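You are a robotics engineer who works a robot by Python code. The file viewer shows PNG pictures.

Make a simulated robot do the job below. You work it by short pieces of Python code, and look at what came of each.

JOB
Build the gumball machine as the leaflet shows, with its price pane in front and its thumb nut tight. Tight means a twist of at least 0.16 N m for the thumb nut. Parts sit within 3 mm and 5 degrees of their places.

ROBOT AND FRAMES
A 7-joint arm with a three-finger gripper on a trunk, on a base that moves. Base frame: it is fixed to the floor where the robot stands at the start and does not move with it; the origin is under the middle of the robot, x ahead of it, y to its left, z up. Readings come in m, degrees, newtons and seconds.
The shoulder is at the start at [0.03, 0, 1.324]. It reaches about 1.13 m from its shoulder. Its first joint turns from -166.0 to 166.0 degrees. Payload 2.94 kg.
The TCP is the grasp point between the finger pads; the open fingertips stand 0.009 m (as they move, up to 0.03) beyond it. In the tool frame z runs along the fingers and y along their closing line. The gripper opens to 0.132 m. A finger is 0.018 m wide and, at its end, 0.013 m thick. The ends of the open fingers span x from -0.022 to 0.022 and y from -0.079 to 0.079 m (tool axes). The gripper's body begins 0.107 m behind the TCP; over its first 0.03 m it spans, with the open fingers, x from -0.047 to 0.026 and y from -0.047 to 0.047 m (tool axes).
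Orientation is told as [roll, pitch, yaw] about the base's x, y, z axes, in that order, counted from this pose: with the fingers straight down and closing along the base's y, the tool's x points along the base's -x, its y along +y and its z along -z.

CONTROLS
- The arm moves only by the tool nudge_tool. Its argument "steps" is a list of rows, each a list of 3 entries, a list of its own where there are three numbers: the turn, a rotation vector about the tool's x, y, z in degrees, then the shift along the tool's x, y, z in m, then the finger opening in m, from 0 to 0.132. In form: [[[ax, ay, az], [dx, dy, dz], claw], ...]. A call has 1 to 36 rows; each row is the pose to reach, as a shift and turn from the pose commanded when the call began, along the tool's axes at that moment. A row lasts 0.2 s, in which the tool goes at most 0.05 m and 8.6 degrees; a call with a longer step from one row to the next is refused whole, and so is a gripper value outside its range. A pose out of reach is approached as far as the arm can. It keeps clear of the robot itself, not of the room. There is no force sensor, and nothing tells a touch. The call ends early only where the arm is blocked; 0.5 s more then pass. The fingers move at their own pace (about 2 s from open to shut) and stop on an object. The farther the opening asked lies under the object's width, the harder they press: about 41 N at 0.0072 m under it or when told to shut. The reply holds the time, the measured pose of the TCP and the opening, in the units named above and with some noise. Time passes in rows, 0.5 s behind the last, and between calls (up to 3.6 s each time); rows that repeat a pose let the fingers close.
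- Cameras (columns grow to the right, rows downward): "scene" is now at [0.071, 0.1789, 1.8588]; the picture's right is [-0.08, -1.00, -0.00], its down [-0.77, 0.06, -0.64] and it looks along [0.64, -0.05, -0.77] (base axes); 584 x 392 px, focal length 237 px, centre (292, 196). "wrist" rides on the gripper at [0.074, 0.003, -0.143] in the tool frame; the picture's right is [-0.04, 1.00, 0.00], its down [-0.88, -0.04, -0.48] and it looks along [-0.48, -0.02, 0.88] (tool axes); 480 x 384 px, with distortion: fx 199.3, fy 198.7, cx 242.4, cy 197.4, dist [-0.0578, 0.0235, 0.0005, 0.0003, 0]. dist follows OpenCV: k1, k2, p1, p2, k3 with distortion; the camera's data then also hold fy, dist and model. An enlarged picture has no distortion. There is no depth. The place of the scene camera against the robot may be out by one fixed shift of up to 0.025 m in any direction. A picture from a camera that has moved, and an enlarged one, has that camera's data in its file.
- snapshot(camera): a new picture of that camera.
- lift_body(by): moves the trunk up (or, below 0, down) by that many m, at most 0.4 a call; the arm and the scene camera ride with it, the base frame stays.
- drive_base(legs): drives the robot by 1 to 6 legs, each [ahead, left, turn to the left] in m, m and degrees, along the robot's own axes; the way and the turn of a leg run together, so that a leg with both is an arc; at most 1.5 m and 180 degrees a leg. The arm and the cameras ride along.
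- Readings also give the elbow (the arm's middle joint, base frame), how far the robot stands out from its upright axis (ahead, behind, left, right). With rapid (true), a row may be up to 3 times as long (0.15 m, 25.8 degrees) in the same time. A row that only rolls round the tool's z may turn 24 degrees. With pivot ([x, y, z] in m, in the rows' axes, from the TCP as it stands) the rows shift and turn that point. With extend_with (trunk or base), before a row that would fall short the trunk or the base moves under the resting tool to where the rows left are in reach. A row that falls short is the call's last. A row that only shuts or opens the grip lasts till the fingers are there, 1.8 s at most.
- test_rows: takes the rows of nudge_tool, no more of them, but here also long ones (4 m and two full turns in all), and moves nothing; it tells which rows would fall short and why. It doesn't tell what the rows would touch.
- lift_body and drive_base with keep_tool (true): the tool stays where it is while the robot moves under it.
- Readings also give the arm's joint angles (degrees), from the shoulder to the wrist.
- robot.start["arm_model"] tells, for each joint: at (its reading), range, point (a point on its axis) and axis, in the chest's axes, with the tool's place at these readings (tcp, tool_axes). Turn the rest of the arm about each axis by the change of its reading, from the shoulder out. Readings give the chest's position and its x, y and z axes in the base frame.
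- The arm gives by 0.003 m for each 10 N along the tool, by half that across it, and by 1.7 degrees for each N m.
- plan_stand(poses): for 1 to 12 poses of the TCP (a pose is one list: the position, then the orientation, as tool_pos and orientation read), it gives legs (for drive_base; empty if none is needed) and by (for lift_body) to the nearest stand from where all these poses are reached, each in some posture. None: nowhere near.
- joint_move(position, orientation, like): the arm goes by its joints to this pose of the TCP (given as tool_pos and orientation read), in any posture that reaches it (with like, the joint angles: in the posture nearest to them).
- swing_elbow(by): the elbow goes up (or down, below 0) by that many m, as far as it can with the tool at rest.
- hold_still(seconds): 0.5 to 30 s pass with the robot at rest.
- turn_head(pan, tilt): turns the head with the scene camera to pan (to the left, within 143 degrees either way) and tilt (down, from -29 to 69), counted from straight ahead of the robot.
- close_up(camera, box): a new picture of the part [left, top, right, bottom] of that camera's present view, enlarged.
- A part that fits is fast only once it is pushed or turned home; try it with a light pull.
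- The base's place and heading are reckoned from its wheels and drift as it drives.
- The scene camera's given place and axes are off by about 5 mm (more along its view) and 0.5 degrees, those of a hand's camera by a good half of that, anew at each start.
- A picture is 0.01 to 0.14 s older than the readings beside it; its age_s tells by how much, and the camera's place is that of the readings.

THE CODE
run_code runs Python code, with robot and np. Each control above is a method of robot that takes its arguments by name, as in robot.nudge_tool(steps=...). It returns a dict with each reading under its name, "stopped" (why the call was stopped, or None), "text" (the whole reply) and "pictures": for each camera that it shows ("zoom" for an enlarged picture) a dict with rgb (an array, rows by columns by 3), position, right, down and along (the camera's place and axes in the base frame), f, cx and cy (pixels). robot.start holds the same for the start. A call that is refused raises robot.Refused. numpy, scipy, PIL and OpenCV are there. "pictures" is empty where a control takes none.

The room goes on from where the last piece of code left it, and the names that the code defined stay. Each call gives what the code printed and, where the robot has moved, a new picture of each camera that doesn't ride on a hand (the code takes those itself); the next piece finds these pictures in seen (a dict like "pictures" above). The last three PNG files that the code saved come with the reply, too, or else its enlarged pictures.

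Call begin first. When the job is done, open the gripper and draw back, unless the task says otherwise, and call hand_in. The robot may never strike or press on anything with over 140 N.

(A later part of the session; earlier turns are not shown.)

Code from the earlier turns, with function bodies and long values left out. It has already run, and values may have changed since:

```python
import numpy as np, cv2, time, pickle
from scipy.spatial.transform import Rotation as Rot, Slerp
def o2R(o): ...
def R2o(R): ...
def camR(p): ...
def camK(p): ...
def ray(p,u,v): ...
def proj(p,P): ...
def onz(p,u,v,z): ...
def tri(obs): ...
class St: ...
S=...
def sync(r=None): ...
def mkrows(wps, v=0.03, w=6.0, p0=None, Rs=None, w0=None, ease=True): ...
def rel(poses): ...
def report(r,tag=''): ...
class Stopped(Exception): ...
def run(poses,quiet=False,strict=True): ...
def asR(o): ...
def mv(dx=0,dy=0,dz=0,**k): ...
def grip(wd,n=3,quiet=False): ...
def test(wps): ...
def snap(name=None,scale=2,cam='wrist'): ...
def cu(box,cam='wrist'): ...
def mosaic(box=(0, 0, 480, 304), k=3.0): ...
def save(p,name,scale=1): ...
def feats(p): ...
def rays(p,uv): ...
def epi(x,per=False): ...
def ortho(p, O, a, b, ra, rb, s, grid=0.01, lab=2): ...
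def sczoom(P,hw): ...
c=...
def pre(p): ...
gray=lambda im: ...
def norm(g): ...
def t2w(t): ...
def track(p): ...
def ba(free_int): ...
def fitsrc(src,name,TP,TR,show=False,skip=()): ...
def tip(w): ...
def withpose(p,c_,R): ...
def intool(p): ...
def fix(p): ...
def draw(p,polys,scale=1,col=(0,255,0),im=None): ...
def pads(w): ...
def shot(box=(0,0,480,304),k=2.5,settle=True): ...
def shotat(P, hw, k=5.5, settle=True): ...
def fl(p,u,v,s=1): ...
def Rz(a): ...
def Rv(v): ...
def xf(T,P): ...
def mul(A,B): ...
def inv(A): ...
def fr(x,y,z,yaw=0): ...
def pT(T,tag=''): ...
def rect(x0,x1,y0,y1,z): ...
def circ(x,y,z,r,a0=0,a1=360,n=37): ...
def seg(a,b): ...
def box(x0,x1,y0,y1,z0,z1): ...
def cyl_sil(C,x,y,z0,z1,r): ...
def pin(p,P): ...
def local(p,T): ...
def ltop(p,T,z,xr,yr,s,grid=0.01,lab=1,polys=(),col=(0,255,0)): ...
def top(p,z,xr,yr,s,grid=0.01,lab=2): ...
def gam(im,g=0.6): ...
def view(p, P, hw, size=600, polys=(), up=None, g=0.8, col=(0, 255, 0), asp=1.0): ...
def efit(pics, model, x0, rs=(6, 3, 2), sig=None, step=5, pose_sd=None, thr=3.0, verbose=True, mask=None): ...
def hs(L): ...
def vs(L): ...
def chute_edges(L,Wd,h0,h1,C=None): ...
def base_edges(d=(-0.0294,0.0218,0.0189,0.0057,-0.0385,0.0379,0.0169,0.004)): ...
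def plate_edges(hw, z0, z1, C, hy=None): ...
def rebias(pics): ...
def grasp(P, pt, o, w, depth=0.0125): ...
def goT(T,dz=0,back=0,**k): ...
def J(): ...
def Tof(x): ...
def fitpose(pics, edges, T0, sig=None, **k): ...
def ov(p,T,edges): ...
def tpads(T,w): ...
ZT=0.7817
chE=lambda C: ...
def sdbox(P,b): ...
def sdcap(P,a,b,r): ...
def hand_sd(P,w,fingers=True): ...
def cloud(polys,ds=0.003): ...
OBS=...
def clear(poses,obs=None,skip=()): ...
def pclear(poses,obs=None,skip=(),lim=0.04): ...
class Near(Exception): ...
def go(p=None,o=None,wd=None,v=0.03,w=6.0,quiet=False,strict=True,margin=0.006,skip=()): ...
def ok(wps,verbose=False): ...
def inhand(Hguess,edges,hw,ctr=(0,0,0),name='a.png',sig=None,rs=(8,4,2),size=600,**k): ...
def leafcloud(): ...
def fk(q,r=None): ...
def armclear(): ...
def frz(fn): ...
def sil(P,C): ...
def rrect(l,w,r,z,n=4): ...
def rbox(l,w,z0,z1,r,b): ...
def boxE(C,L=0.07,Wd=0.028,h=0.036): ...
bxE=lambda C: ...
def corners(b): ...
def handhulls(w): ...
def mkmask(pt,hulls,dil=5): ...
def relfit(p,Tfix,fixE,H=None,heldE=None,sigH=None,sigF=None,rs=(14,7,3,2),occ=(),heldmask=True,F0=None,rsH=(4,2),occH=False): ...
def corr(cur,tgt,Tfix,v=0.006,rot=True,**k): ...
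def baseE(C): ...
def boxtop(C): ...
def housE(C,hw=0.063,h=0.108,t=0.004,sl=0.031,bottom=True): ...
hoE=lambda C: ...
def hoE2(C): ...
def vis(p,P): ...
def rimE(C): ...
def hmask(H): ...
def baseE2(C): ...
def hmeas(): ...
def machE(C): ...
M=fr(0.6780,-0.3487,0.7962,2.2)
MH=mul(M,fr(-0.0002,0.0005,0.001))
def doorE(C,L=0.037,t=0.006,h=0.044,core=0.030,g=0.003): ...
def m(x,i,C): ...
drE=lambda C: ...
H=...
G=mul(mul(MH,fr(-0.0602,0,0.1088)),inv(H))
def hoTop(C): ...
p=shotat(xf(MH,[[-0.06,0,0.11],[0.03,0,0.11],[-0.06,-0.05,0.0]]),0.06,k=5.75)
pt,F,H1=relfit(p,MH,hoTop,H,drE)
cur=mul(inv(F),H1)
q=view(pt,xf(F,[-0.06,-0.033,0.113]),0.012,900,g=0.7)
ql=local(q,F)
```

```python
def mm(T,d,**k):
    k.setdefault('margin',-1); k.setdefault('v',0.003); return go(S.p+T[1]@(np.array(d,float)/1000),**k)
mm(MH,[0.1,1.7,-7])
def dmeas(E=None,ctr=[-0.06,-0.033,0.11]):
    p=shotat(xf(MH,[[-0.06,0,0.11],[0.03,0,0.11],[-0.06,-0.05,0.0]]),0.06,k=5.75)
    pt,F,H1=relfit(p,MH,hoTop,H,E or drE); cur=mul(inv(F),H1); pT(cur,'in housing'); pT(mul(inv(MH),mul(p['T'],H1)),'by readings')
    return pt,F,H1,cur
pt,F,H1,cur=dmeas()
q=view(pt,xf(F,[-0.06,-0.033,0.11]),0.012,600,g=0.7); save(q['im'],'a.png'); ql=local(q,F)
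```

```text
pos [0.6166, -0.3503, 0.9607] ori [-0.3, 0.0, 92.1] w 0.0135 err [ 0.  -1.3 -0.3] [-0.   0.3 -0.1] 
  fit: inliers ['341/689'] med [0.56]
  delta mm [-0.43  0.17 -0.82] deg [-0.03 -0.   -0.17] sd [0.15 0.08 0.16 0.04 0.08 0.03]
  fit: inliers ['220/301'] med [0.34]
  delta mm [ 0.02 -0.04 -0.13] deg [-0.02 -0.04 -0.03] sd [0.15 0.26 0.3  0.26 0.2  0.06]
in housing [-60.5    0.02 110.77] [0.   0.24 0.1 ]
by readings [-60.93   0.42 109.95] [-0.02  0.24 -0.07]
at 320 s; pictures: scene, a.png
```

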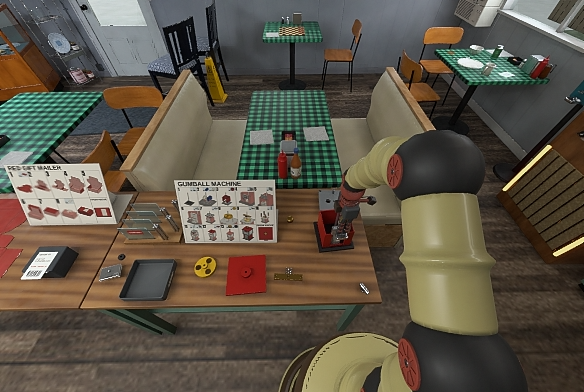

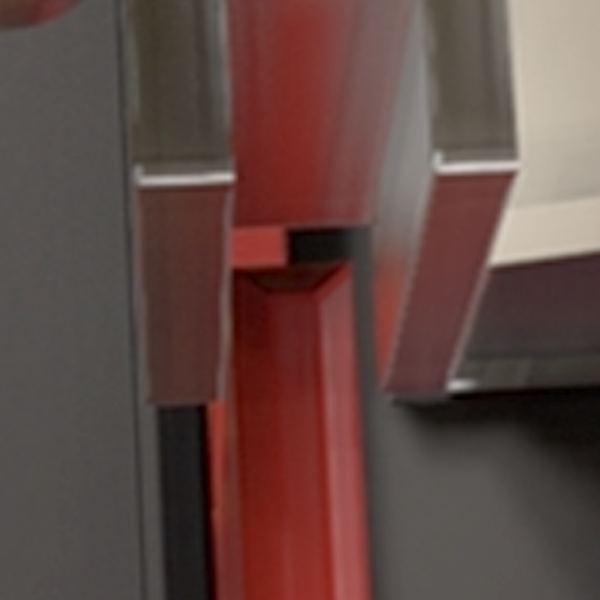

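```python
mm(MH,[0.2,0,-10],v=0.002); pt,F,H1,cur=dmeas()
ims=[view(pt,xf(F,[-0.06,-0.033,0.11]),0.02,450,g=0.7)['im']]
if abs(cur[0][2]-0.1008)<0.002:
    mm(MH,[-(cur[0][0]*1000+60.3)*0.5,-cur[0][1]*500,-40],v=0.005); pt,F,H1,cur=dmeas()
    ims.append(view(pt,xf(F,[-0.03,-0.02,0.09]),0.09,450,g=0.7,polys=ov(pt,F,hoTop)+ov(pt,H1,drE))['im'])
save(hs(ims),'a.png')
```

```text
pos [0.6172, -0.3508, 0.9516] ori [-0.3, -0.1, 92.1] w 0.0135 err [ 0.4 -1.8  0.6] [ 0.1  0.3 -0.1] 
  fit: inliers ['346/728'] med [0.5]
  delta mm [ 0.03 -0.01 -0.08] deg [ 0.    0.01 -0.16] sd [0.16 0.08 0.16 0.04 0.08 0.03]
  fit: inliers ['216/301'] med [0.36]
  delta mm [ 0.08 -0.04 -0.16] deg [-0.04 -0.1   0.01] sd [0.14 0.26 0.3  0.26 0.18 0.06]
in housing [-60.92  -0.4  100.41] [0.05 0.15 0.09]
by readings [-60.88  -0.25 100.34] [ 0.06  0.16 -0.07]
 pos [0.6169, -0.3483, 0.9107] ori [-0.2, 0.1, 92.2] w 0.0135 err [-0.2  0.5 -0.3] [-0.1  0.4  0. ] 
  fit: inliers ['677/930'] med [0.21]
  delta mm [ 0.41 -0.08  0.14] deg [-0.07  0.01  0.01] sd [0.14 0.06 0.11 0.03 0.08 0.02]
  fit: inliers ['228/301'] med [0.33]
  delta mm [-0.02  0.05 -0.14] deg [ 0.08 -0.02  0.01] sd [0.14 0.26 0.29 0.26 0.18 0.06]
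in housing [-60.13   1.25  59.09] [ 0.05  0.24 -0.04]
by readings [-59.71   1.24  59.23] [-0.01  0.25 -0.03]
at 326 s; pictures: scene, a.png
```

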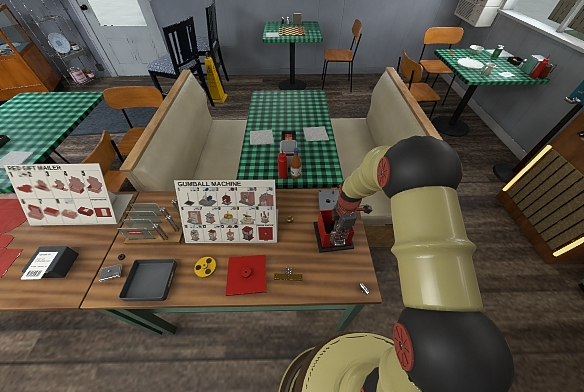

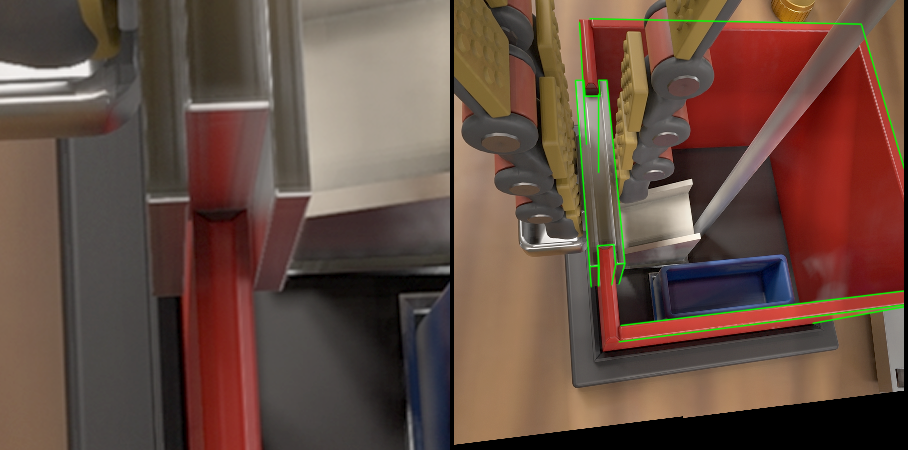

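```python
mm(MH,[0,-0.6,-44],v=0.005); pt,F,H1,cur=dmeas()
mm(MH,[0,-cur[0][1]*500,10.2-cur[0][2]*1000],v=0.002); pt,F,H1,cur=dmeas()
save(view(pt,xf(F,[-0.03,-0.02,0.06]),0.09,500,g=0.7,polys=ov(pt,F,hoTop)+ov(pt,H1,drE))['im'],'a.png')
```

```text
pos [0.6181, -0.3501, 0.8667] ori [-0.3, 0.1, 92.2] w 0.0135 err [ 1.  -0.7 -0.3] [-0.1  0.3  0. ] 
  fit: inliers ['981/1304'] med [0.28]
  delta mm [-0.   -0.81 -0.06] deg [-0.03  0.06  0.05] sd [0.06 0.04 0.04 0.02 0.05 0.01]
  fit: inliers ['232/301'] med [0.24]
  delta mm [-0.    0.01 -0.19] deg [ 0.02 -0.03 -0.  ] sd [0.17 0.27 0.3  0.28 0.22 0.06]
in housing [-59.93   0.84  15.27] [ 0.    0.2  -0.06]
by readings [-59.91  -0.01  15.28] [-0.03  0.27 -0.02]
 pos [0.617, -0.3518, 0.8635] ori [-0.3, -0.1, 92.1] w 0.0135 err [-0.1 -2.   1.6] [ 0.1  0.3 -0.1] 
  fit: inliers ['863/1357'] med [0.41]
  delta mm [-0.43 -0.71  0.45] deg [ 0.07 -0.01  0.03] sd [0.05 0.05 0.03 0.02 0.05 0.01]
  fit: inliers ['194/302'] med [0.36]
  delta mm [-0.02 -0.12 -0.02] deg [-0.04  0.02  0.07] sd [0.17 0.28 0.32 0.3  0.22 0.06]
in housing [-60.01   0.01  11.12] [-0.09  0.29  0.  ]
by readings [-60.44  -0.74  11.56] [-0.02  0.27  0.03]
at 330 s; pictures: scene, a.png
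```

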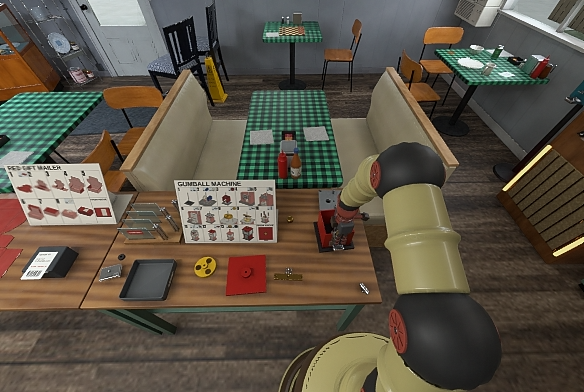

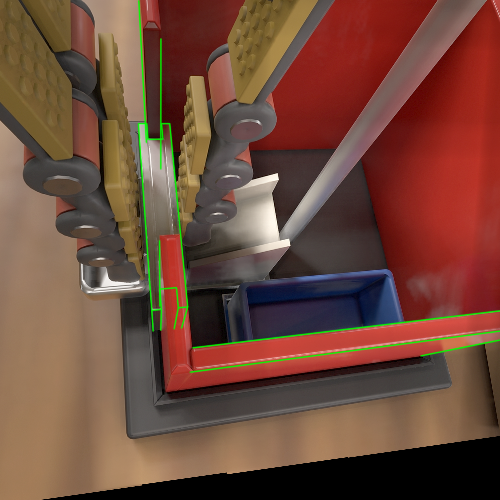

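```python
grip(0.022,3); HELD=None; mv(dz=0.10,v=0.015,margin=0)
go([0.54,-0.35,0.98],quiet=True); grip(0.132,3,quiet=True); go([0.53,-0.35,0.90],[0,-25,0]); armclear()
p=shotat(xf(M,[-0.05,0,0.06]),0.1,k=5.75); VF=p
pt,F,_=relfit(p,MH,hoTop); Hd=fitpose([pt],drE,mul(F,fr(-0.0602,0,0.011)),sig=[0.0005,0.002,0.002,1,1,1]); pT(mul(inv(F),Hd),'door')
save(view(pt,xf(F,[-0.05,0,0.05]),0.09,800,g=0.7,polys=ov(pt,F,hoTop)+ov(pt,Hd,drE))['im'],'a.png')
```

```text
pos [0.617, -0.3519, 0.8631] ori [-0.3, -0.1, 92.1] w 0.022 err [-0.1 -2.1  1.2] [ 0.1  0.3 -0.1] 
 pos [0.6182, -0.3504, 0.9627] ori [-0.3, -0.1, 92.1] w 0.022 err [ 1.1 -0.6  0.8] [ 0.1  0.3 -0.1] 
 pos [0.5302, -0.3526, 0.8997] ori [-0.1, -24.6, 0.0] w 0.1316 err [ 0.2 -2.6 -0.3] [-0.1  0.4 -0. ] 
  arm clear {} joints [9.5, -25.3, 84.4, 94.9, 68.0, 4.2, -76.5] chest z 1.2155
  fit: inliers ['343/443'] med [0.25]
  delta mm [-0.4   0.31  0.29] deg [-0.01  0.04 -0.06] sd [0.14 0.09 0.08 0.05 0.07 0.08]
  fit: inliers ['112/168'] med [0.44]
  delta mm [-0.01 -0.7   1.9 ] deg [ 0.01 -1.64  0.09] sd [0.47 0.44 0.42 0.59 0.53 0.78]
door [-60.21  -0.7   12.9 ] [ 0.   -1.64  0.09]
at 342 s; pictures: scene, a.png
```

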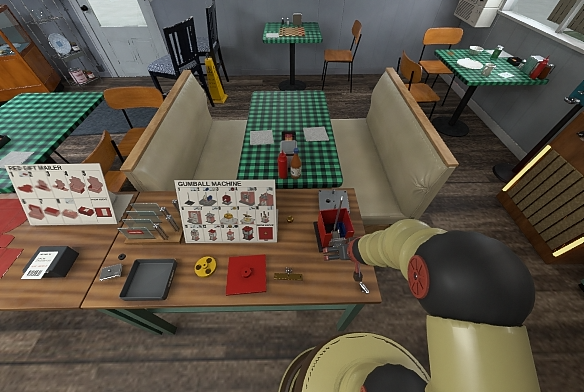

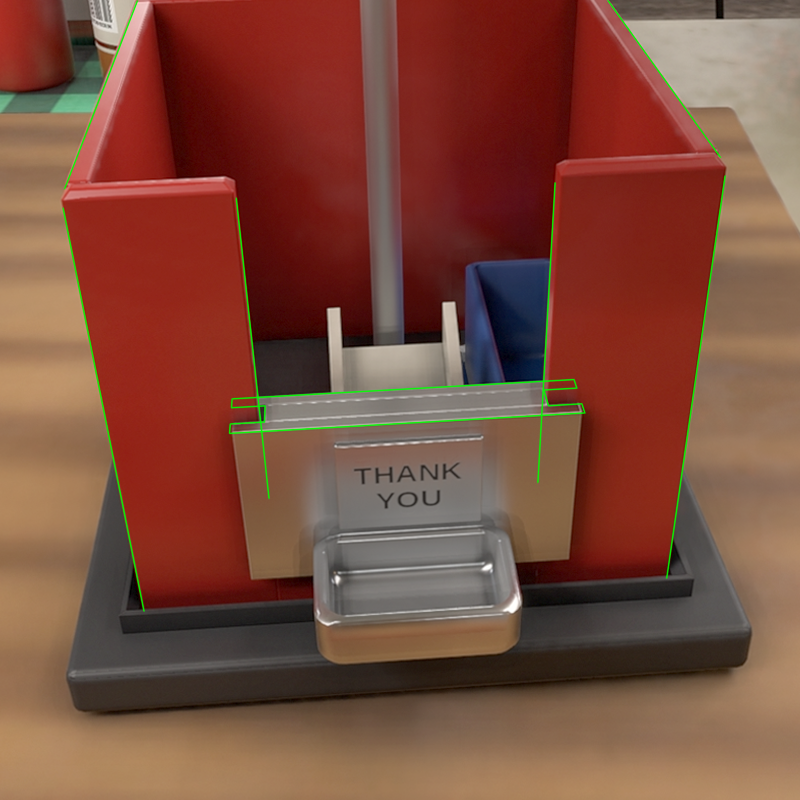

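```python
go([0.5,-0.33,1.0],[0,-20,0],quiet=True)
r=robot.joint_move(position=[0.52,-0.28,1.13],orientation=[0,0,0],like=[0,10,15,110,0,45,0]); sync(r); J()
r=robot.drive_base(legs=[[0,0.42,0],[0.04,0,0]]); print(r['text']); sync(r)
go([0.58,0.13,1.1],[0,-10,0]); pl=shot(box=(130,70,350,290),k=2.2)
q,idx,uv=track(pl); D=mul((pl['position'],camR(pl)),inv((q['position'],camR(q)))); print(len(idx)); pT(D,'old->new'); print('shift at leaflet',(xf(D,c)-c)*1000)
go([0.52,0.55,1.0],[0,0,0]); VL=[shot()]
save(VL[0]['rgb'][::-1,::-1],'a.png')
```

```text
[-1.8, 5.5, 4.7, 122.6, 0.3, 47.2, 1.6] [0.1866, -0.2905, 1.6515]
time: 349.5
tool_pos: [0.5598, 0.1382, 1.1298]
orientation: [0.2, 0.3, 0.7]
width: 0.1316
joint angles: [-1.9, 5.6, 4.7, 122.4, 0.2, 47.2, 1.7]
elbow: [0.2271, 0.122, 1.6503]
trunk travel left (down, up): [-0.279, 0.261]
robot x, y, heading: [0.0924, 0.1167, 0.8]
stands out: [0.523, 0.301, 0.274, 0.27]
chest position: [0.0989, 0.1171, 1.2139]
chest axes: [[0.9999, 0.0128, -0.0048], [-0.0128, 0.9999, -0.0011], [0.0047, 0.0012, 1.0]]
head pan, tilt: [-4.5, 50.0]
 pos [0.5807, 0.13, 1.1] ori [-0.2, -10.0, 0.0] w 0.1316 err [0.7 0.  0. ] [-0.2 -0.  -0. ] 
381
old->new [ 5.73 -1.9   1.62] [-0.15 -0.07  0.24]
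shift at leaflet [4.3019 3.6438 2.2371]
 pos [0.5203, 0.5486, 0.9991] ori [-0.4, -0.1, -0.2] w 0.1316 err [ 0.3 -1.4 -0.9] [-0.4 -0.1 -0.2]
at 356 s; pictures: scene, a.png
```

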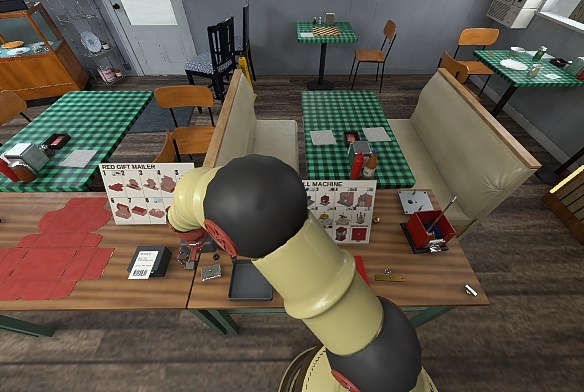

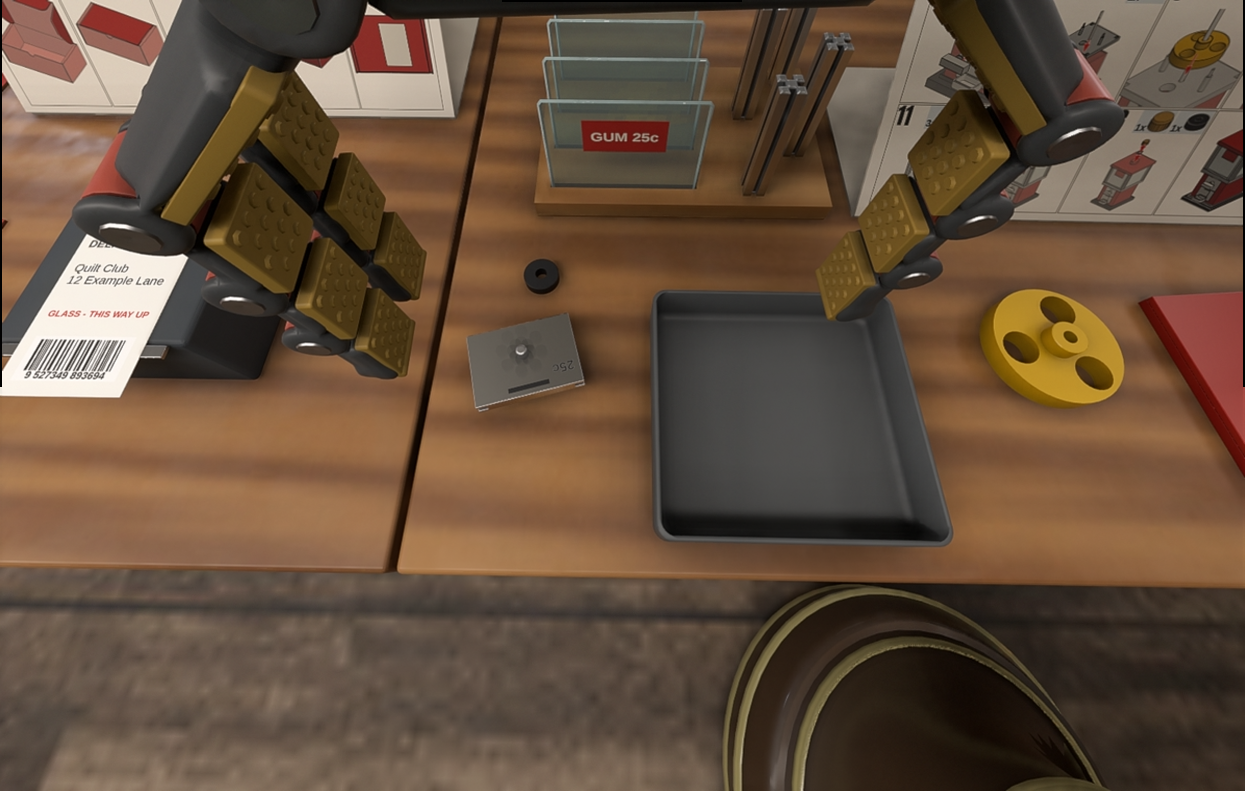

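```python
Dp=(np.array([0.0043,0.0036,0])+c*[1,1,0]-Rz(0.24)@(c*[1,1,0]),Rz(0.24))
M=mul(Dp,M); MH=mul(Dp,MH); pT(M)
for k in OBS: OBS[k]=(xf(Dp,OBS[k][0]),OBS[k][1])
v=VL[0]; cs=[onz(*fl(v,*q),ZT+0.012) for q in((467,335),(568,314),(584,380),(474,407))]; print(np.array(cs)); CP=np.mean(cs,0)
for q in((654,291),(654,540),(952,543),(885,293)): print('tray',onz(*fl(v,*q),ZT+0.03))
print('washer',onz(*fl(v,541,272),ZT+0.008))
go([CP[0]-0.01,CP[1],0.88],[0,0,12]); VP=[shotat(CP,0.05,k=5.75)]
go([CP[0],CP[1]-0.02,0.89],[0,0,80]); VP.append(shotat(CP,0.05,k=5.75))
Q=[view(v,CP,0.055,700) for v in VP]; save(hs([q['im'] for q in Q]),'a.png')
```

```text
[ 684.12 -345.38  796.2 ] [0.   0.   2.44]
[[0.5921 0.6572 0.7937]
 [0.6059 0.5824 0.7937]
 [0.5544 0.571  0.7937]
 [0.5385 0.6471 0.7937]]
tray [0.6137 0.5178 0.8117]
tray [0.4523 0.5306 0.8117]
tray [0.4435 0.358  0.8117]
tray [0.605  0.3485 0.8117]
washer [0.6453 0.6045 0.7897]
 pos [0.5628, 0.6156, 0.8786] ori [-0.4, 0.0, 12.1] w 0.1316 err [ 0.1  1.2 -1.4] [-0.4 -0.1  0.1] 
 pos [0.572, 0.5952, 0.8896] ori [0.1, 0.3, 80.0] w 0.1316 err [-0.7  0.8 -0.4] [-0.3  0.2 -0. ]
at 362 s; pictures: scene, a.png
```

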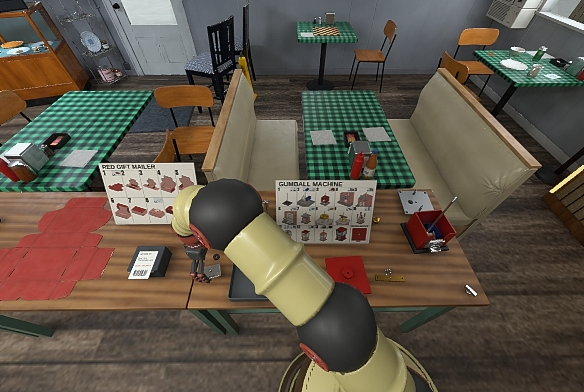

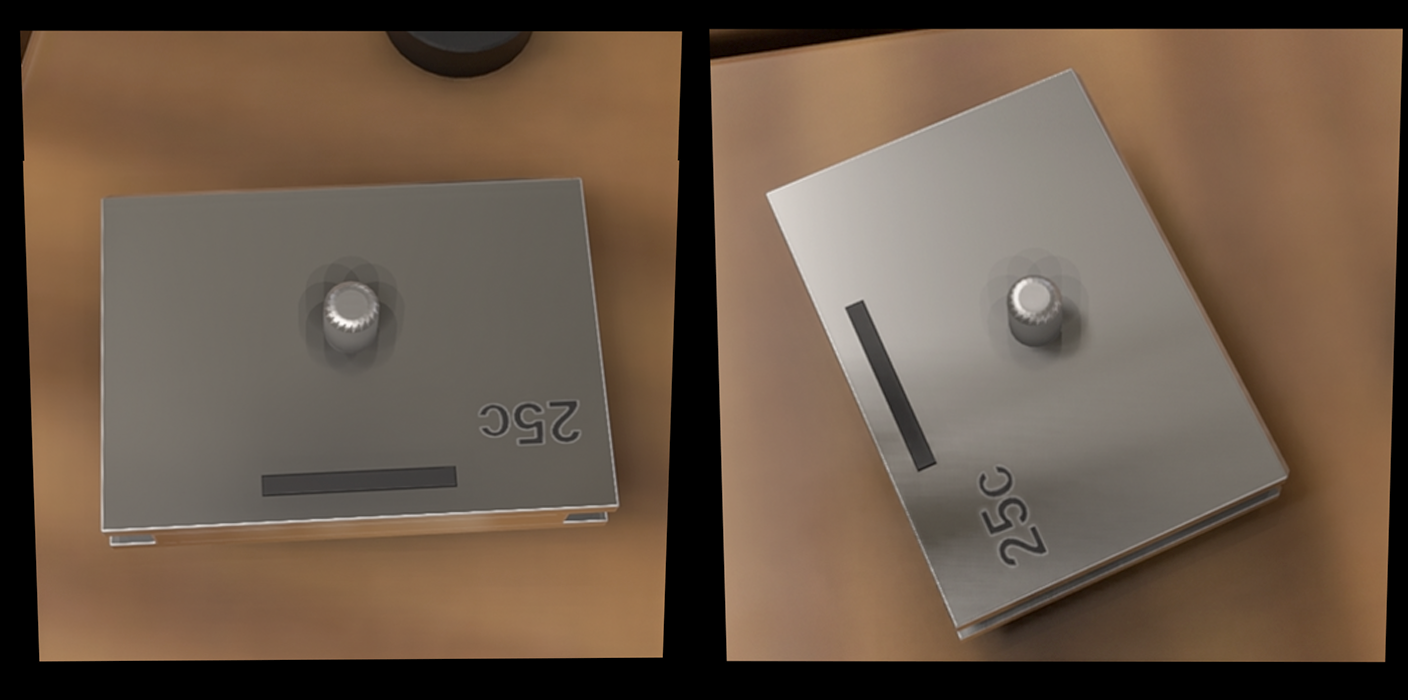

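```python
print('shaft tip',tri([(Q[0],351,301),(Q[1],1035-704,297)]))
for a,b in [((101,198),(1072,68)),((581,178),(1290,472)),((618,506),(957,628)),((102,530),(766,194))]: print(tri([(Q[0],*a),(Q[1],b[0]-704,b[1])]))
RL=np.array([[0,0,-1],[0,-1,0],[-1,0,0]],float).T; print(np.linalg.det(RL))
def coinE(C,L=0.0374,h=0.053,t=0.0061):
    E=[]
    if C[0]<-0.02: E.append(np.array([[-t,-L,0],[-t,L,0],[-t,L,h],[-t,-L,h],[-t,-L,0]]))
    return E
def m(x,i,C):
    T=(x[:3],Rz(x[3])@RL); return [xf(T,e) for e in coinE(frz(lambda: xf(inv(T),C)),*x[4:])]
x=efit(VP,m,[CP[0]+0.026,CP[1]+0.005,ZT+0.0061,12,0.0374,0.053],rs=(20,10,4,2),pose_sd=0.0005,sig=[.01,.01,.001,5,.002,.003]); print(x*1000,efit.sd*1000)
Pc=(x[:3],Rz(x[3])@RL); Dc=x[4:]
Q=[view(v,CP,0.055,700,polys=m(x,0,v['position'])) for v in efit.cams]; save(hs([q['im'] for q in Q]),'a.png')
print('shaft in plate frame',xf(inv(Pc),tri([(view(VP[0],CP,0.055,700),351,301),(view(VP[1],CP,0.055,700),1035-704,297)])[0])*1000)
```

```text
shaft tip (array([0.5705, 0.614 , 0.8191]), array([0.0006, 0.0006]))
(array([0.5848, 0.6546, 0.8089]), array([0.0003, 0.0003]))
(array([0.6007, 0.5833, 0.809 ]), array([0.0001, 0.0001]))
(array([0.5502, 0.5721, 0.8086]), array([0.0005, 0.0005]))
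(array([0.5346, 0.6432, 0.8096]), array([0.0005, 0.0005]))
1.0
  fit: inliers ['233/254', '101/234'] med [0.17, 0.12]
  cam shifts mm [[-1.3, 0.69, -0.76], [1.31, -0.69, 0.1]]
[  597.0752   620.7245   790.413  12363.8751    38.6822    54.0918] [ 0.4788  0.4384  0.8624 83.6372  0.1654  0.2397]
shaft in plate frame [-28.6999   0.9274  27.398 ]
at 362 s; pictures: a.png
```

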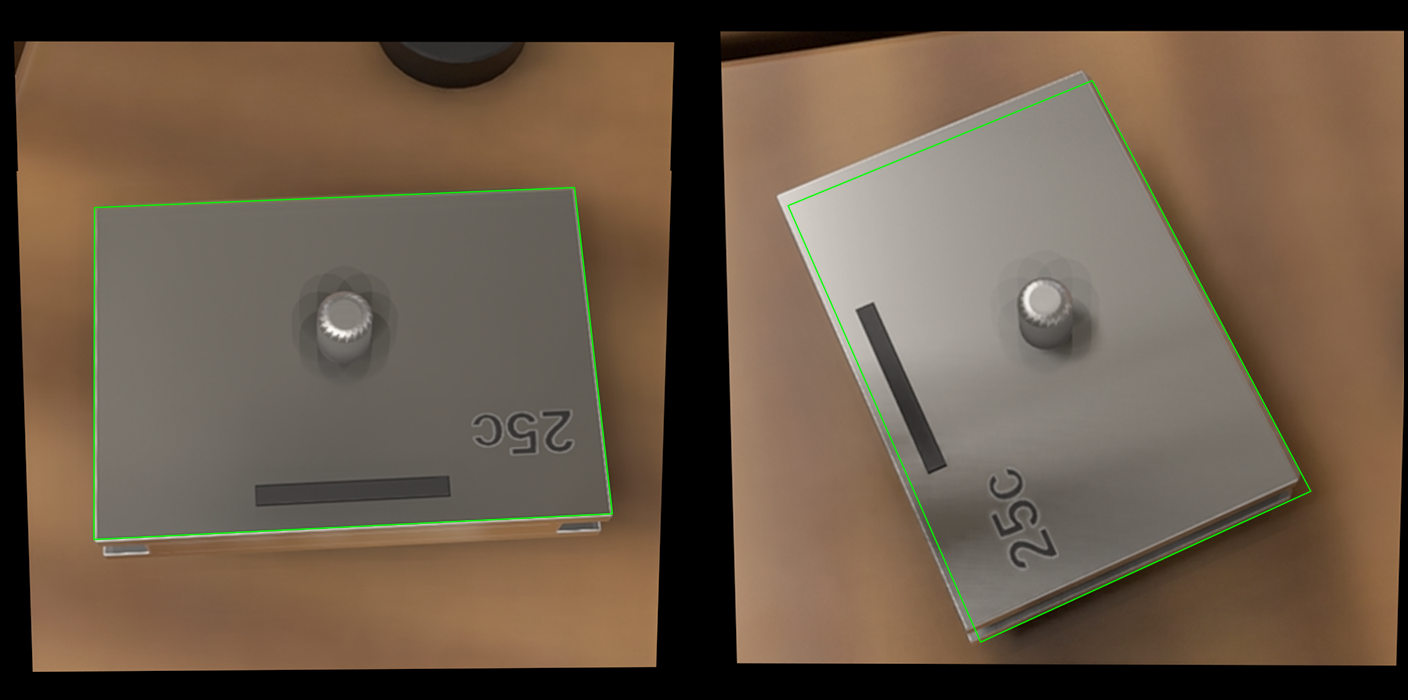

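```python
x=efit(VP,m,[0.5928,0.619,0.8029,12.4,0.0368,0.052],rs=(10,4,2),pose_sd=0.0005,sig=[.01,.01,.003,5,.002,.003]); print(x*1000,efit.sd*1000)
Pc=(x[:3],Rz(x[3])@RL); Dc=x[4:]; CP=xf(Pc,[0,0,0.026])
OBS['tray']=(cloud([np.array([[0.615,0.519,z],[0.451,0.532,z],[0.441,0.355,z],[0.605,0.345,z],[0.615,0.519,z]]) for z in(ZT,ZT+0.03)]),0.003)
OBS['rack']=(cloud([xf(fr(0.78,0.49,ZT,-4),e) for e in box(-0.08,0.08,-0.12,0.12,0,0.135)]),0.002)
OBS['printer']=(cloud([xf(fr(0.6,0.85,ZT,-4),e) for e in box(-0.09,0.07,-0.08,0.06,0,0.09)]),0.002)
go([0.5,0.6,0.9],[0,0,12],quiet=True)
ok([([0.5,0.6,0.85],[0,-45,12])],True)
go([0.5,0.6,0.85],[0,-45,12]); armclear(); VP.append(shotat(CP,0.05,k=5.75))
Q=[view(VP[2],CP,0.055,800,g=0.6)]; save(Q[0]['im'],'a.png')
```

```text
fit: inliers ['216/254', '194/234'] med [0.25, 0.13]
  cam shifts mm [[-0.49, -0.35, 0.31], [0.5, 0.35, -0.31]]
[  592.8207   618.7936   802.9805 12336.9994    36.6957    51.5135] [ 0.5875  0.5119  1.4427 87.4008  0.2408  0.3441]
every row is in reach
 pos [0.4995, 0.6002, 0.8493] ori [-0.1, -45.2, 12.2] w 0.1316 err [-0.5  0.2 -0.7] [-0.  -0.2  0.1] 
  arm clear {} joints [-66.0, 14.9, 72.5, 70.3, -101.1, 36.2, 148.5] chest z 1.2229
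at 368 s; pictures: scene, a.png
```

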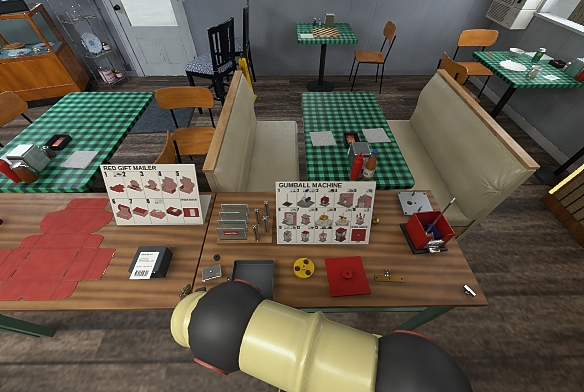

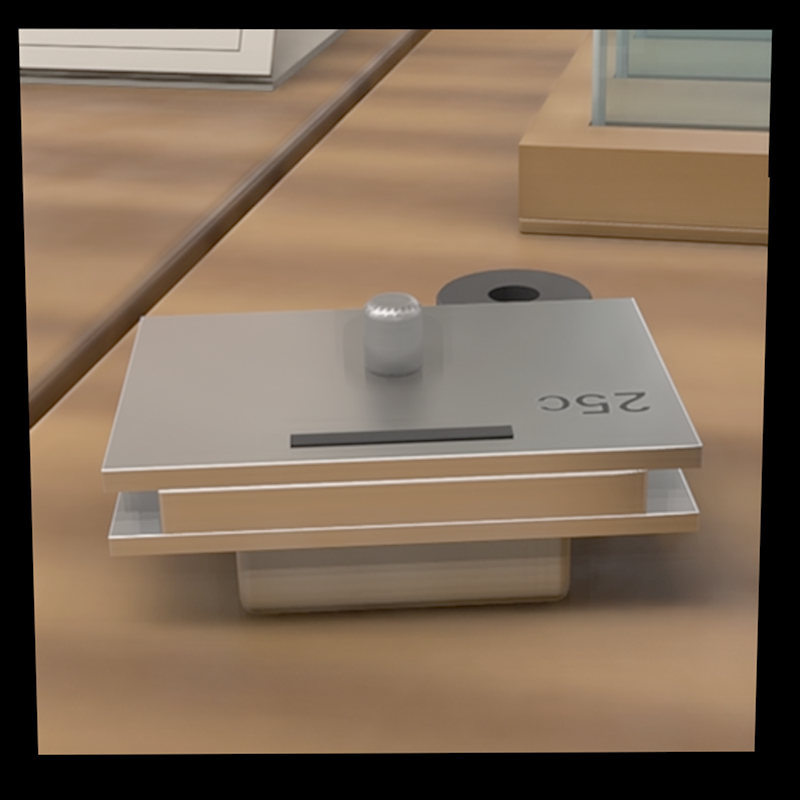

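```python
def coinE(C,L=0.037,h=0.052,t=0.0061,g=0.003,core=0.0302):
    E=[]
    if C[0]<-0.02: E.append(np.array([[-t,-L,0],[-t,L,0],[-t,L,h],[-t,-L,h],[-t,-L,0]]))
    if C[2]>h+0.03:
        E.append(seg([t,-L,h],[t,L,h]))
        for s in(-1,1):
            for e in(-1,1): E.append(np.array([[s*t,e*L,h],[s*g,e*L,h],[s*g,e*core,h]]))
        for e in(-1,1): E.append(seg([-g,e*core,h],[g,e*core,h]))
    return E
def m(x,i,C):
    T=(x[:3],Rz(x[3])@RL); return [xf(T,e) for e in coinE(frz(lambda: xf(inv(T),C)),*x[4:])]
x=efit(VP,m,[0.5928,0.6188,0.803,12.34,0.0367,0.0515,0.0061],rs=(14,6,3,2),pose_sd=0.0005,sig=[.01,.01,.003,5,.002,.003,.0003]); print(x*1000,efit.sd*1000)
Pc=(x[:3],Rz(x[3])@RL); Dc=x[4:]
q=view(VP[2],CP,0.055,800); qq=withpose(q,efit.cams[2]['position'],camR(q))
print('block near bottom edge',xf(inv(Pc),[onz(qq,242,613,ZT),onz(qq,570,600,ZT)])*1000)
Rg=o2R([0,45,180]); 
def cgrasp(P,X0=0.0030,Z0=0.0425): return mul(P,(np.array([X0,0,Z0])-Rg[:,2]*tip(0.074),Rg))
Gc=cgrasp(Pc); print(Gc[0],R2o(Gc[1]))
print('lowest finger corner above table',xf(Gc,[0.022,0,tip(0.074)])[2]-ZT)
pclear([(Gc[0]-Gc[1][:,2]*b,Gc[1],0.09) for b in (0,0.02,0.05)])
save(view(efit.cams[2],CP,0.055,600,polys=m(x,2,efit.cams[2]['position']))['im'],'a.png')
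```

```text
fit: inliers ['250/365', '224/235', '267/309'] med [0.23, 0.16, 0.19]
  cam shifts mm [[-0.84, 0.09, 0.32], [0.49, -0.09, -0.3], [0.35, 0.0, 0.01]]
[  593.7976   619.5132   801.7765 12360.6546    37.1436    52.6933     4.6933] [ 0.4471  0.3372  0.5482 65.8123  0.0992  0.151   0.0374]
block near bottom edge [[ 20.0765 -21.608   46.0996]
 [ 20.0765  21.7973  46.4418]]
[0.5331 0.6062 0.8184] [  0.     -45.      12.3607]
lowest finger corner above table 0.0015201122742178885
  clear {'tray': (np.float64(12.9), 'fing', 0)}
at 368 s; pictures: a.png
```

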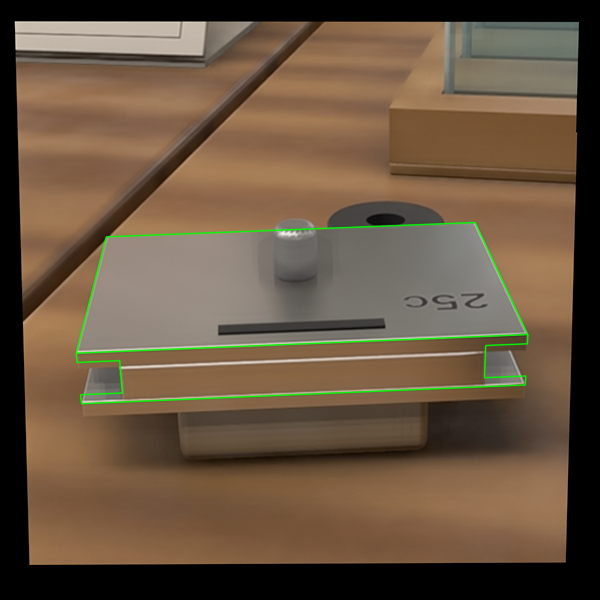

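```python
x=efit(VP,m,[0.5938,0.6195,0.8004,12.36,0.0371,0.0527,0.0061],rs=(5,3,2),pose_sd=0.0005,sig=[.01,.01,.003,5,.002,.003,.00002]); print(x*1000,efit.sd*1000)
Pc=(x[:3],Rz(x[3])@RL); Dc=x[4:]
c2=efit.cams[2]; qq=view(c2,CP,0.055,800)
q=view(VP[2],CP,0.055,800); uvs=[proj(VP[2],onz(q,*u,ZT)) for u in((242,613),(570,600))]
for zt in (ZT,ZT-0.002): print('block near bottom edge',xf(inv(Pc),[onz(c2,*u,zt) for u in uvs])*1000)
save(hs([view(v,CP,0.055,600,polys=m(x,2,v['position']))['im'] for v in efit.cams[1:]]),'a.png')
```

```text
fit: inliers ['310/364', '215/235', '198/315'] med [0.22, 0.27, 0.56]
  cam shifts mm [[-0.62, 0.16, 0.34], [0.73, -0.07, -0.33], [-0.11, -0.1, -0.0]]
[  594.0418   619.5898   800.246  12363.6994    37.1725    52.6393     6.0792] [ 0.4592  0.3405  0.5703 66.676   0.1054  0.1656  0.0191]
block near bottom edge [[ 18.546  -21.5934  46.7935]
 [ 18.546   21.8148  47.1393]]
block near bottom edge [[ 20.546  -21.8522  43.4286]
 [ 20.546   22.2909  43.7802]]
at 368 s; pictures: a.png
```

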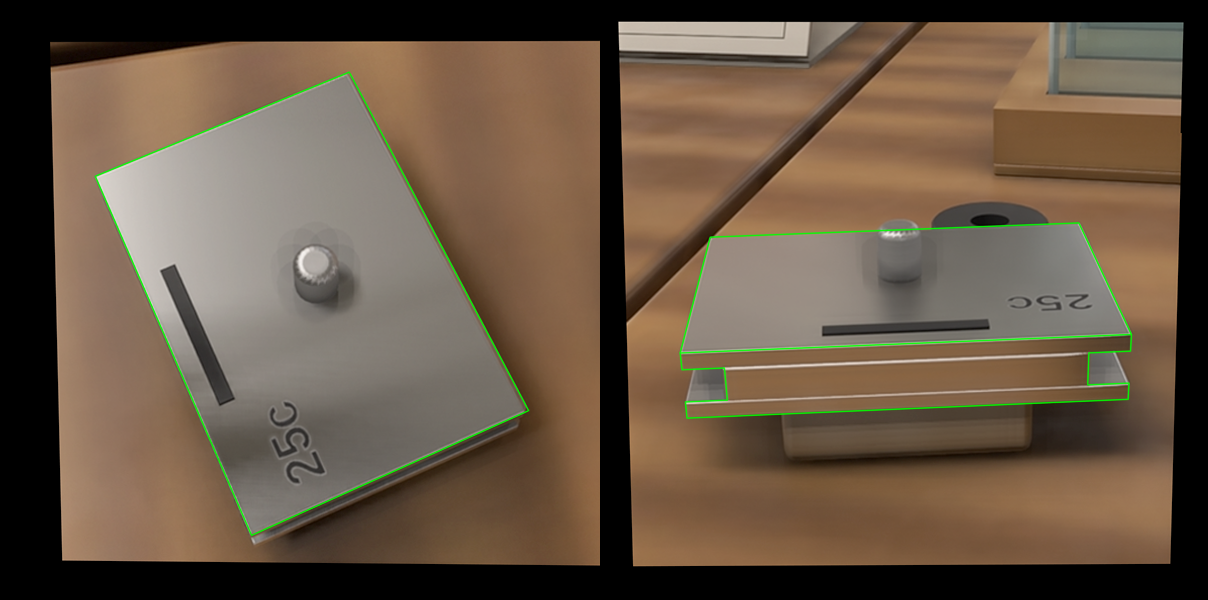

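```python
cnE=lambda C: coinE(C,0.0372,0.0525)
grip(0.09,quiet=True)
Gc=cgrasp(Pc,0.0015,0.0435); goT(Gc,back=0.03,v=0.015)
p=shotat(CP,0.05,k=5.75); P1=fitpose([p],cnE,Pc,sig=[0.0007,0.002,0.001,0.5,1e-3,1e-3],rs=(14,6,2),mask=mkmask(local(p,p['T']),handhulls(0.09)))
Pv=vis(p,P1); print((Pv[0]-Pc[0])*1000); Pv=(Pv[0],Pc[1])
assert np.linalg.norm(Pv[0]-Pc[0])<0.004
Gc=cgrasp(Pv,0.0015,0.0435); goT(Gc,v=0.006)
grip(0.06,4); mv(dz=0.01,v=0.003); mv(dz=0.03,v=0.01)
H=inhand(mul(inv(Gc),Pv),cnE,0.055,(0,0,0.026),rs=(20,10,5,2),size=800,sig=[0.003]*3+[4]*3)
```

```text
pos [0.5113, 0.6013, 0.8386] ori [-0.2, -45.0, 12.3] w 0.0896 err [-0.3 -0.2 -1. ] [-0.1 -0.  -0.2] 
  fit: inliers ['195/336'] med [0.6]
  delta mm [ 0.01  1.32 -1.17] deg [ 0.14 -0.   -0.  ] sd [0.12 0.11 0.27 0.15 0.   0.  ]
[ 1.7706 -0.6315  1.1125]
 pos [0.534, 0.6052, 0.8186] ori [-0.4, -44.8, 12.7] w 0.0896 err [-0.1 -0.2 -0.9] [-0.3  0.1  0.1] 
 pos [0.5337, 0.6053, 0.8187] ori [-0.4, -44.8, 12.8] w 0.0741 err [-0.4 -0.1 -0.8] [-0.3  0.1  0.2] 
 pos [0.5341, 0.6043, 0.8282] ori [0.1, -45.3, 12.6] w 0.0741 err [-0.  -1.1 -1.3] [ 0.1 -0.3  0.3] 
 pos [0.5338, 0.605, 0.859] ori [0.0, -45.1, 12.5] w 0.0741 err [-0.3 -0.4 -0.5] [ 0.  -0.1  0.1] 
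  fit: inliers ['227/382'] med [0.49]
  delta mm [-0.23 -0.    0.64] deg [ 0.11  0.29 -0.34] sd [0.09 0.12 0.29 0.21 0.08 0.11]
at 379 s; pictures: scene, a.png
```

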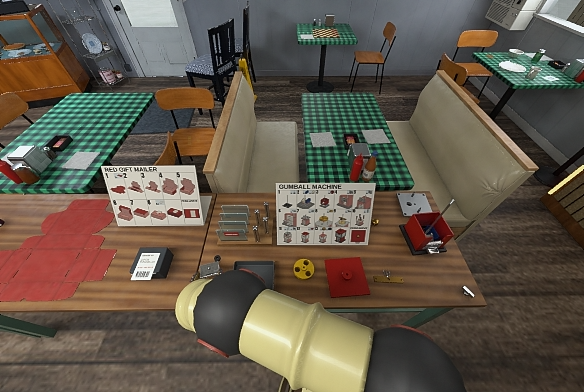

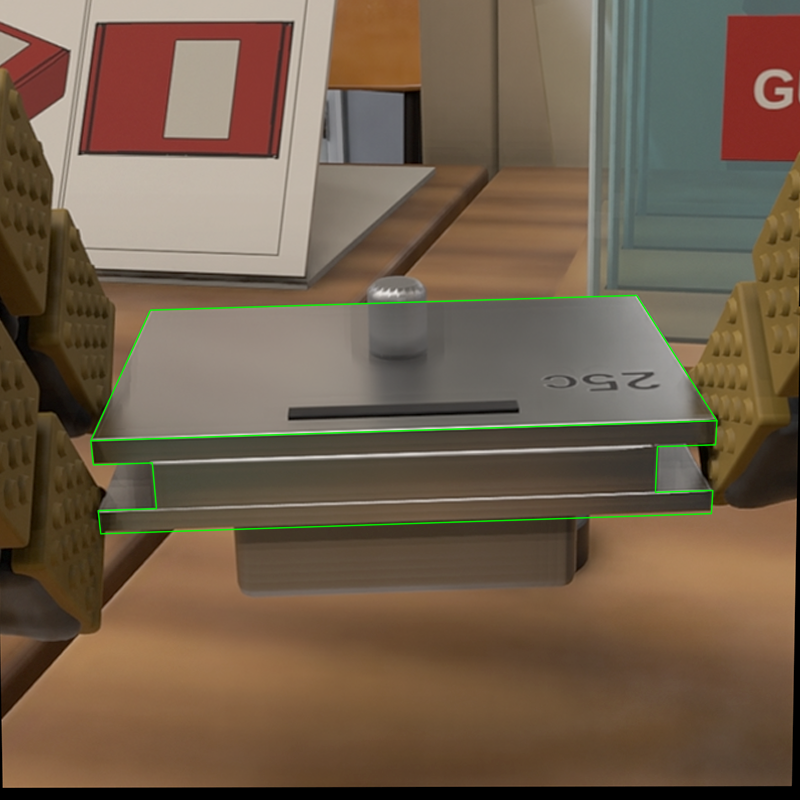

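```python
HELD=(H,[-0.016,0.021,-0.037,0.037,0,0.0525])
G=mul(mul(MH,fr(-0.0602,0,0.1088)),inv(H)); print(G[0],R2o(G[1]))
go([0.52,0.58,1.02],[0,-20,12],quiet=True); go([0.52,0.3,1.05],[0,0,0],quiet=True); J()
go([0.52,-0.1,1.05],[0,0,-90],quiet=True); J()
go([0.52,-0.25,1.05],[0,0,-177],quiet=True); J()
go(G[0]+[-0.04,0,0.05],G[1]); armclear()
p=shotat(xf(MH,[[-0.06,0,0.11],[0.03,0,0.11],[-0.06,0,0.0]]),0.08,k=5.75)
pt,F,H1=relfit(p,MH,hoTop,H,cnE,rs=(25,12,6,3,2),sigF=[0.004]*3+[0.1,0.1,0.5]); cur=mul(inv(F),H1); pT(cur,'in housing'); pT(mul(p['T'],F),'MH now'); pT(MH)
save(view(pt,xf(F,[-0.04,0,0.1]),0.11,900,polys=ov(pt,F,hoTop)+ov(pt,H1,cnE))['im'],'a.png')
```

```text
[ 0.6055 -0.3482  0.9684] [   0.1569   45.2853 -177.1071]
[-23.7, 5.9, 21.1, 118.1, 0.4, 34.7, 24.2] [0.2681, 0.1838, 1.6325]
[29.4, 7.2, 22.3, 114.9, -0.2, 35.4, 61.3] [0.2749, 0.0331, 1.6298]
[43.6, 16.8, 20.2, 101.7, 0.0, 41.2, 134.0] [0.2934, -0.0425, 1.6039]
 pos [0.5663, -0.3485, 1.0193] ori [0.0, 45.3, -177.2] w 0.0741 err [ 0.8 -0.3  0.9] [ 0.1 -0.   0. ] 
  arm clear {} joints [62.8, 17.4, 41.0, 89.8, 80.4, 40.7, 46.5] chest z 1.2427
  fit: inliers ['182/341'] med [0.17]
  delta mm [-1.97 -0.28 -0.94] deg [-0.01 -0.    0.27] sd [0.26 0.15 0.25 0.09 0.1  0.11]
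  fit: inliers ['320/382'] med [0.24]
  delta mm [-0.01  0.07  0.  ] deg [ 0.17 -0.25  0.13] sd [0.08 0.11 0.23 0.18 0.08 0.09]
in housing [-97.52   1.6  160.24] [ 0.23 -0.22 -0.19]
MH now [ 681.94 -345.25  796.26] [-0.01 -0.    2.71]
 [ 683.9  -344.89  797.2 ] [0.   0.   2.44]
at 397 s; pictures: scene, a.png
```

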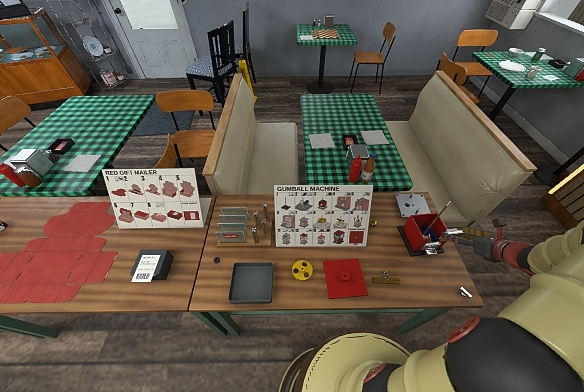

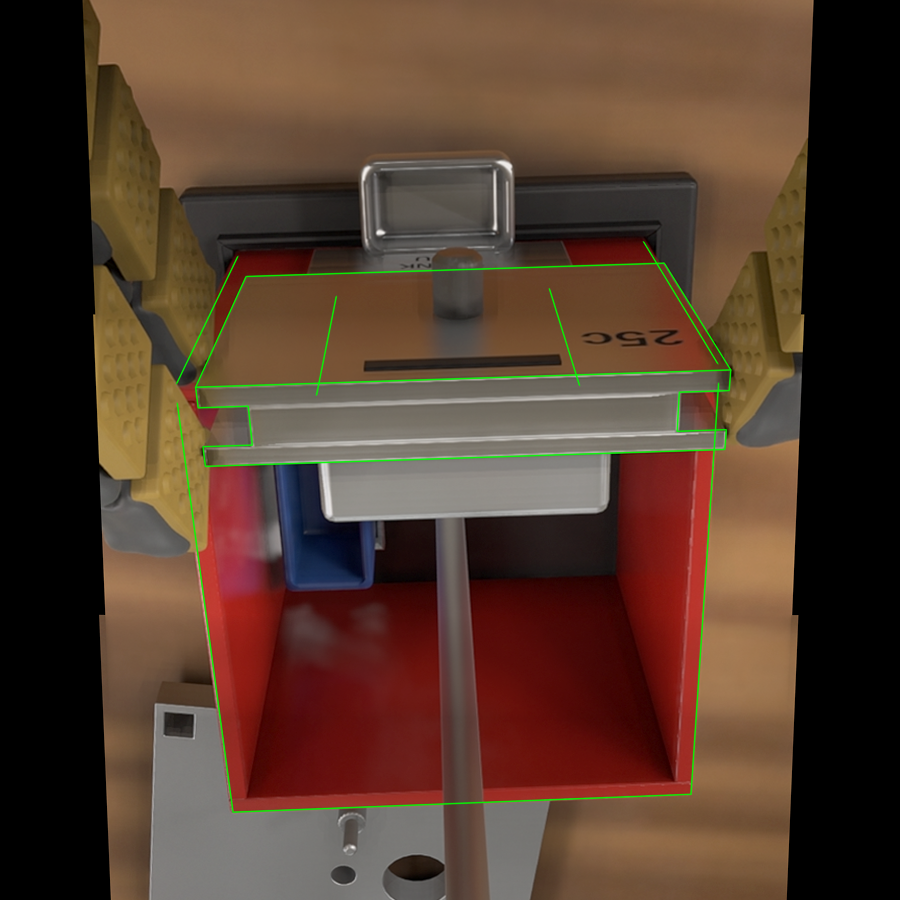

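```python
def setM(MHnew):
    global M,MH
    e=Rot.from_matrix(MHnew[1]).as_euler('xyz',degrees=True); N=fr(*MHnew[0],e[2]); Dn=mul(N,inv(MH))
    for k in ('rod','housing','chute'): OBS[k]=(xf(Dn,OBS[k][0]),OBS[k][1])
    M=mul(Dn,M); MH=N
setM(fr(0.6825,-0.3453,0.7967,2.62))
H=H1; G=mul(mul(MH,fr(-0.0602,0,0.1088)),inv(H))
goT(G,dz=0.03,v=0.015); goT(G,dz=0.008,v=0.008,margin=0.003)
def cmeas(name='a.png'):
    p=shotat(xf(MH,[[-0.06,0,0.11],[0.03,0,0.11],[-0.06,0,0.0]]),0.08,k=5.75)
    pt,F,H1=relfit(p,MH,hoTop,H,cnE,sigF=[0.0015]*3+[0.08,0.08,0.2]); cur=mul(inv(F),H1); pT(cur,'in housing'); pT(mul(inv(MH),mul(p['T'],H1)),'by readings')
    ex=[xf(F,seg([-0.0627,s*0.031,0.1075],[-0.0627,s*0.0627,0.1075])) for s in(-1,1)]
    save(view(pt,xf(F,[-0.05,0,0.11]),0.075,1300,polys=ov(pt,F,hoTop)+ov(pt,H1,cnE)+ex,asp=0.55)['im'],name)
    return pt,F,H1,cur
pt,F,H1,cur=cmeas()
```

```text
pos [0.6064, -0.3488, 0.9987] ori [0.0, 45.3, -177.2] w 0.0741 err [ 2.  -0.1  0.7] [ 0.3 -0.2 -0. ] 
 pos [0.6051, -0.3494, 0.9746] ori [0.0, 45.3, -177.2] w 0.0741 err [ 0.7 -0.7 -1.4] [ 0.3 -0.2 -0. ] 
  fit: inliers ['218/399'] med [0.26]
  delta mm [-0.66 -0.3  -0.32] deg [0.   0.01 0.01] sd [0.16 0.11 0.15 0.07 0.08 0.08]
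  fit: inliers ['320/382'] med [0.21]
  delta mm [ 0.08  0.06 -0.09] deg [ 0.01 -0.06  0.02] sd [0.08 0.11 0.22 0.18 0.08 0.09]
in housing [-58.26  -0.26 116.24] [ 0.3  -0.34 -0.11]
by readings [-58.9   -0.58 115.93] [ 0.3  -0.33 -0.1 ]
at 400 s; pictures: scene, a.png
```

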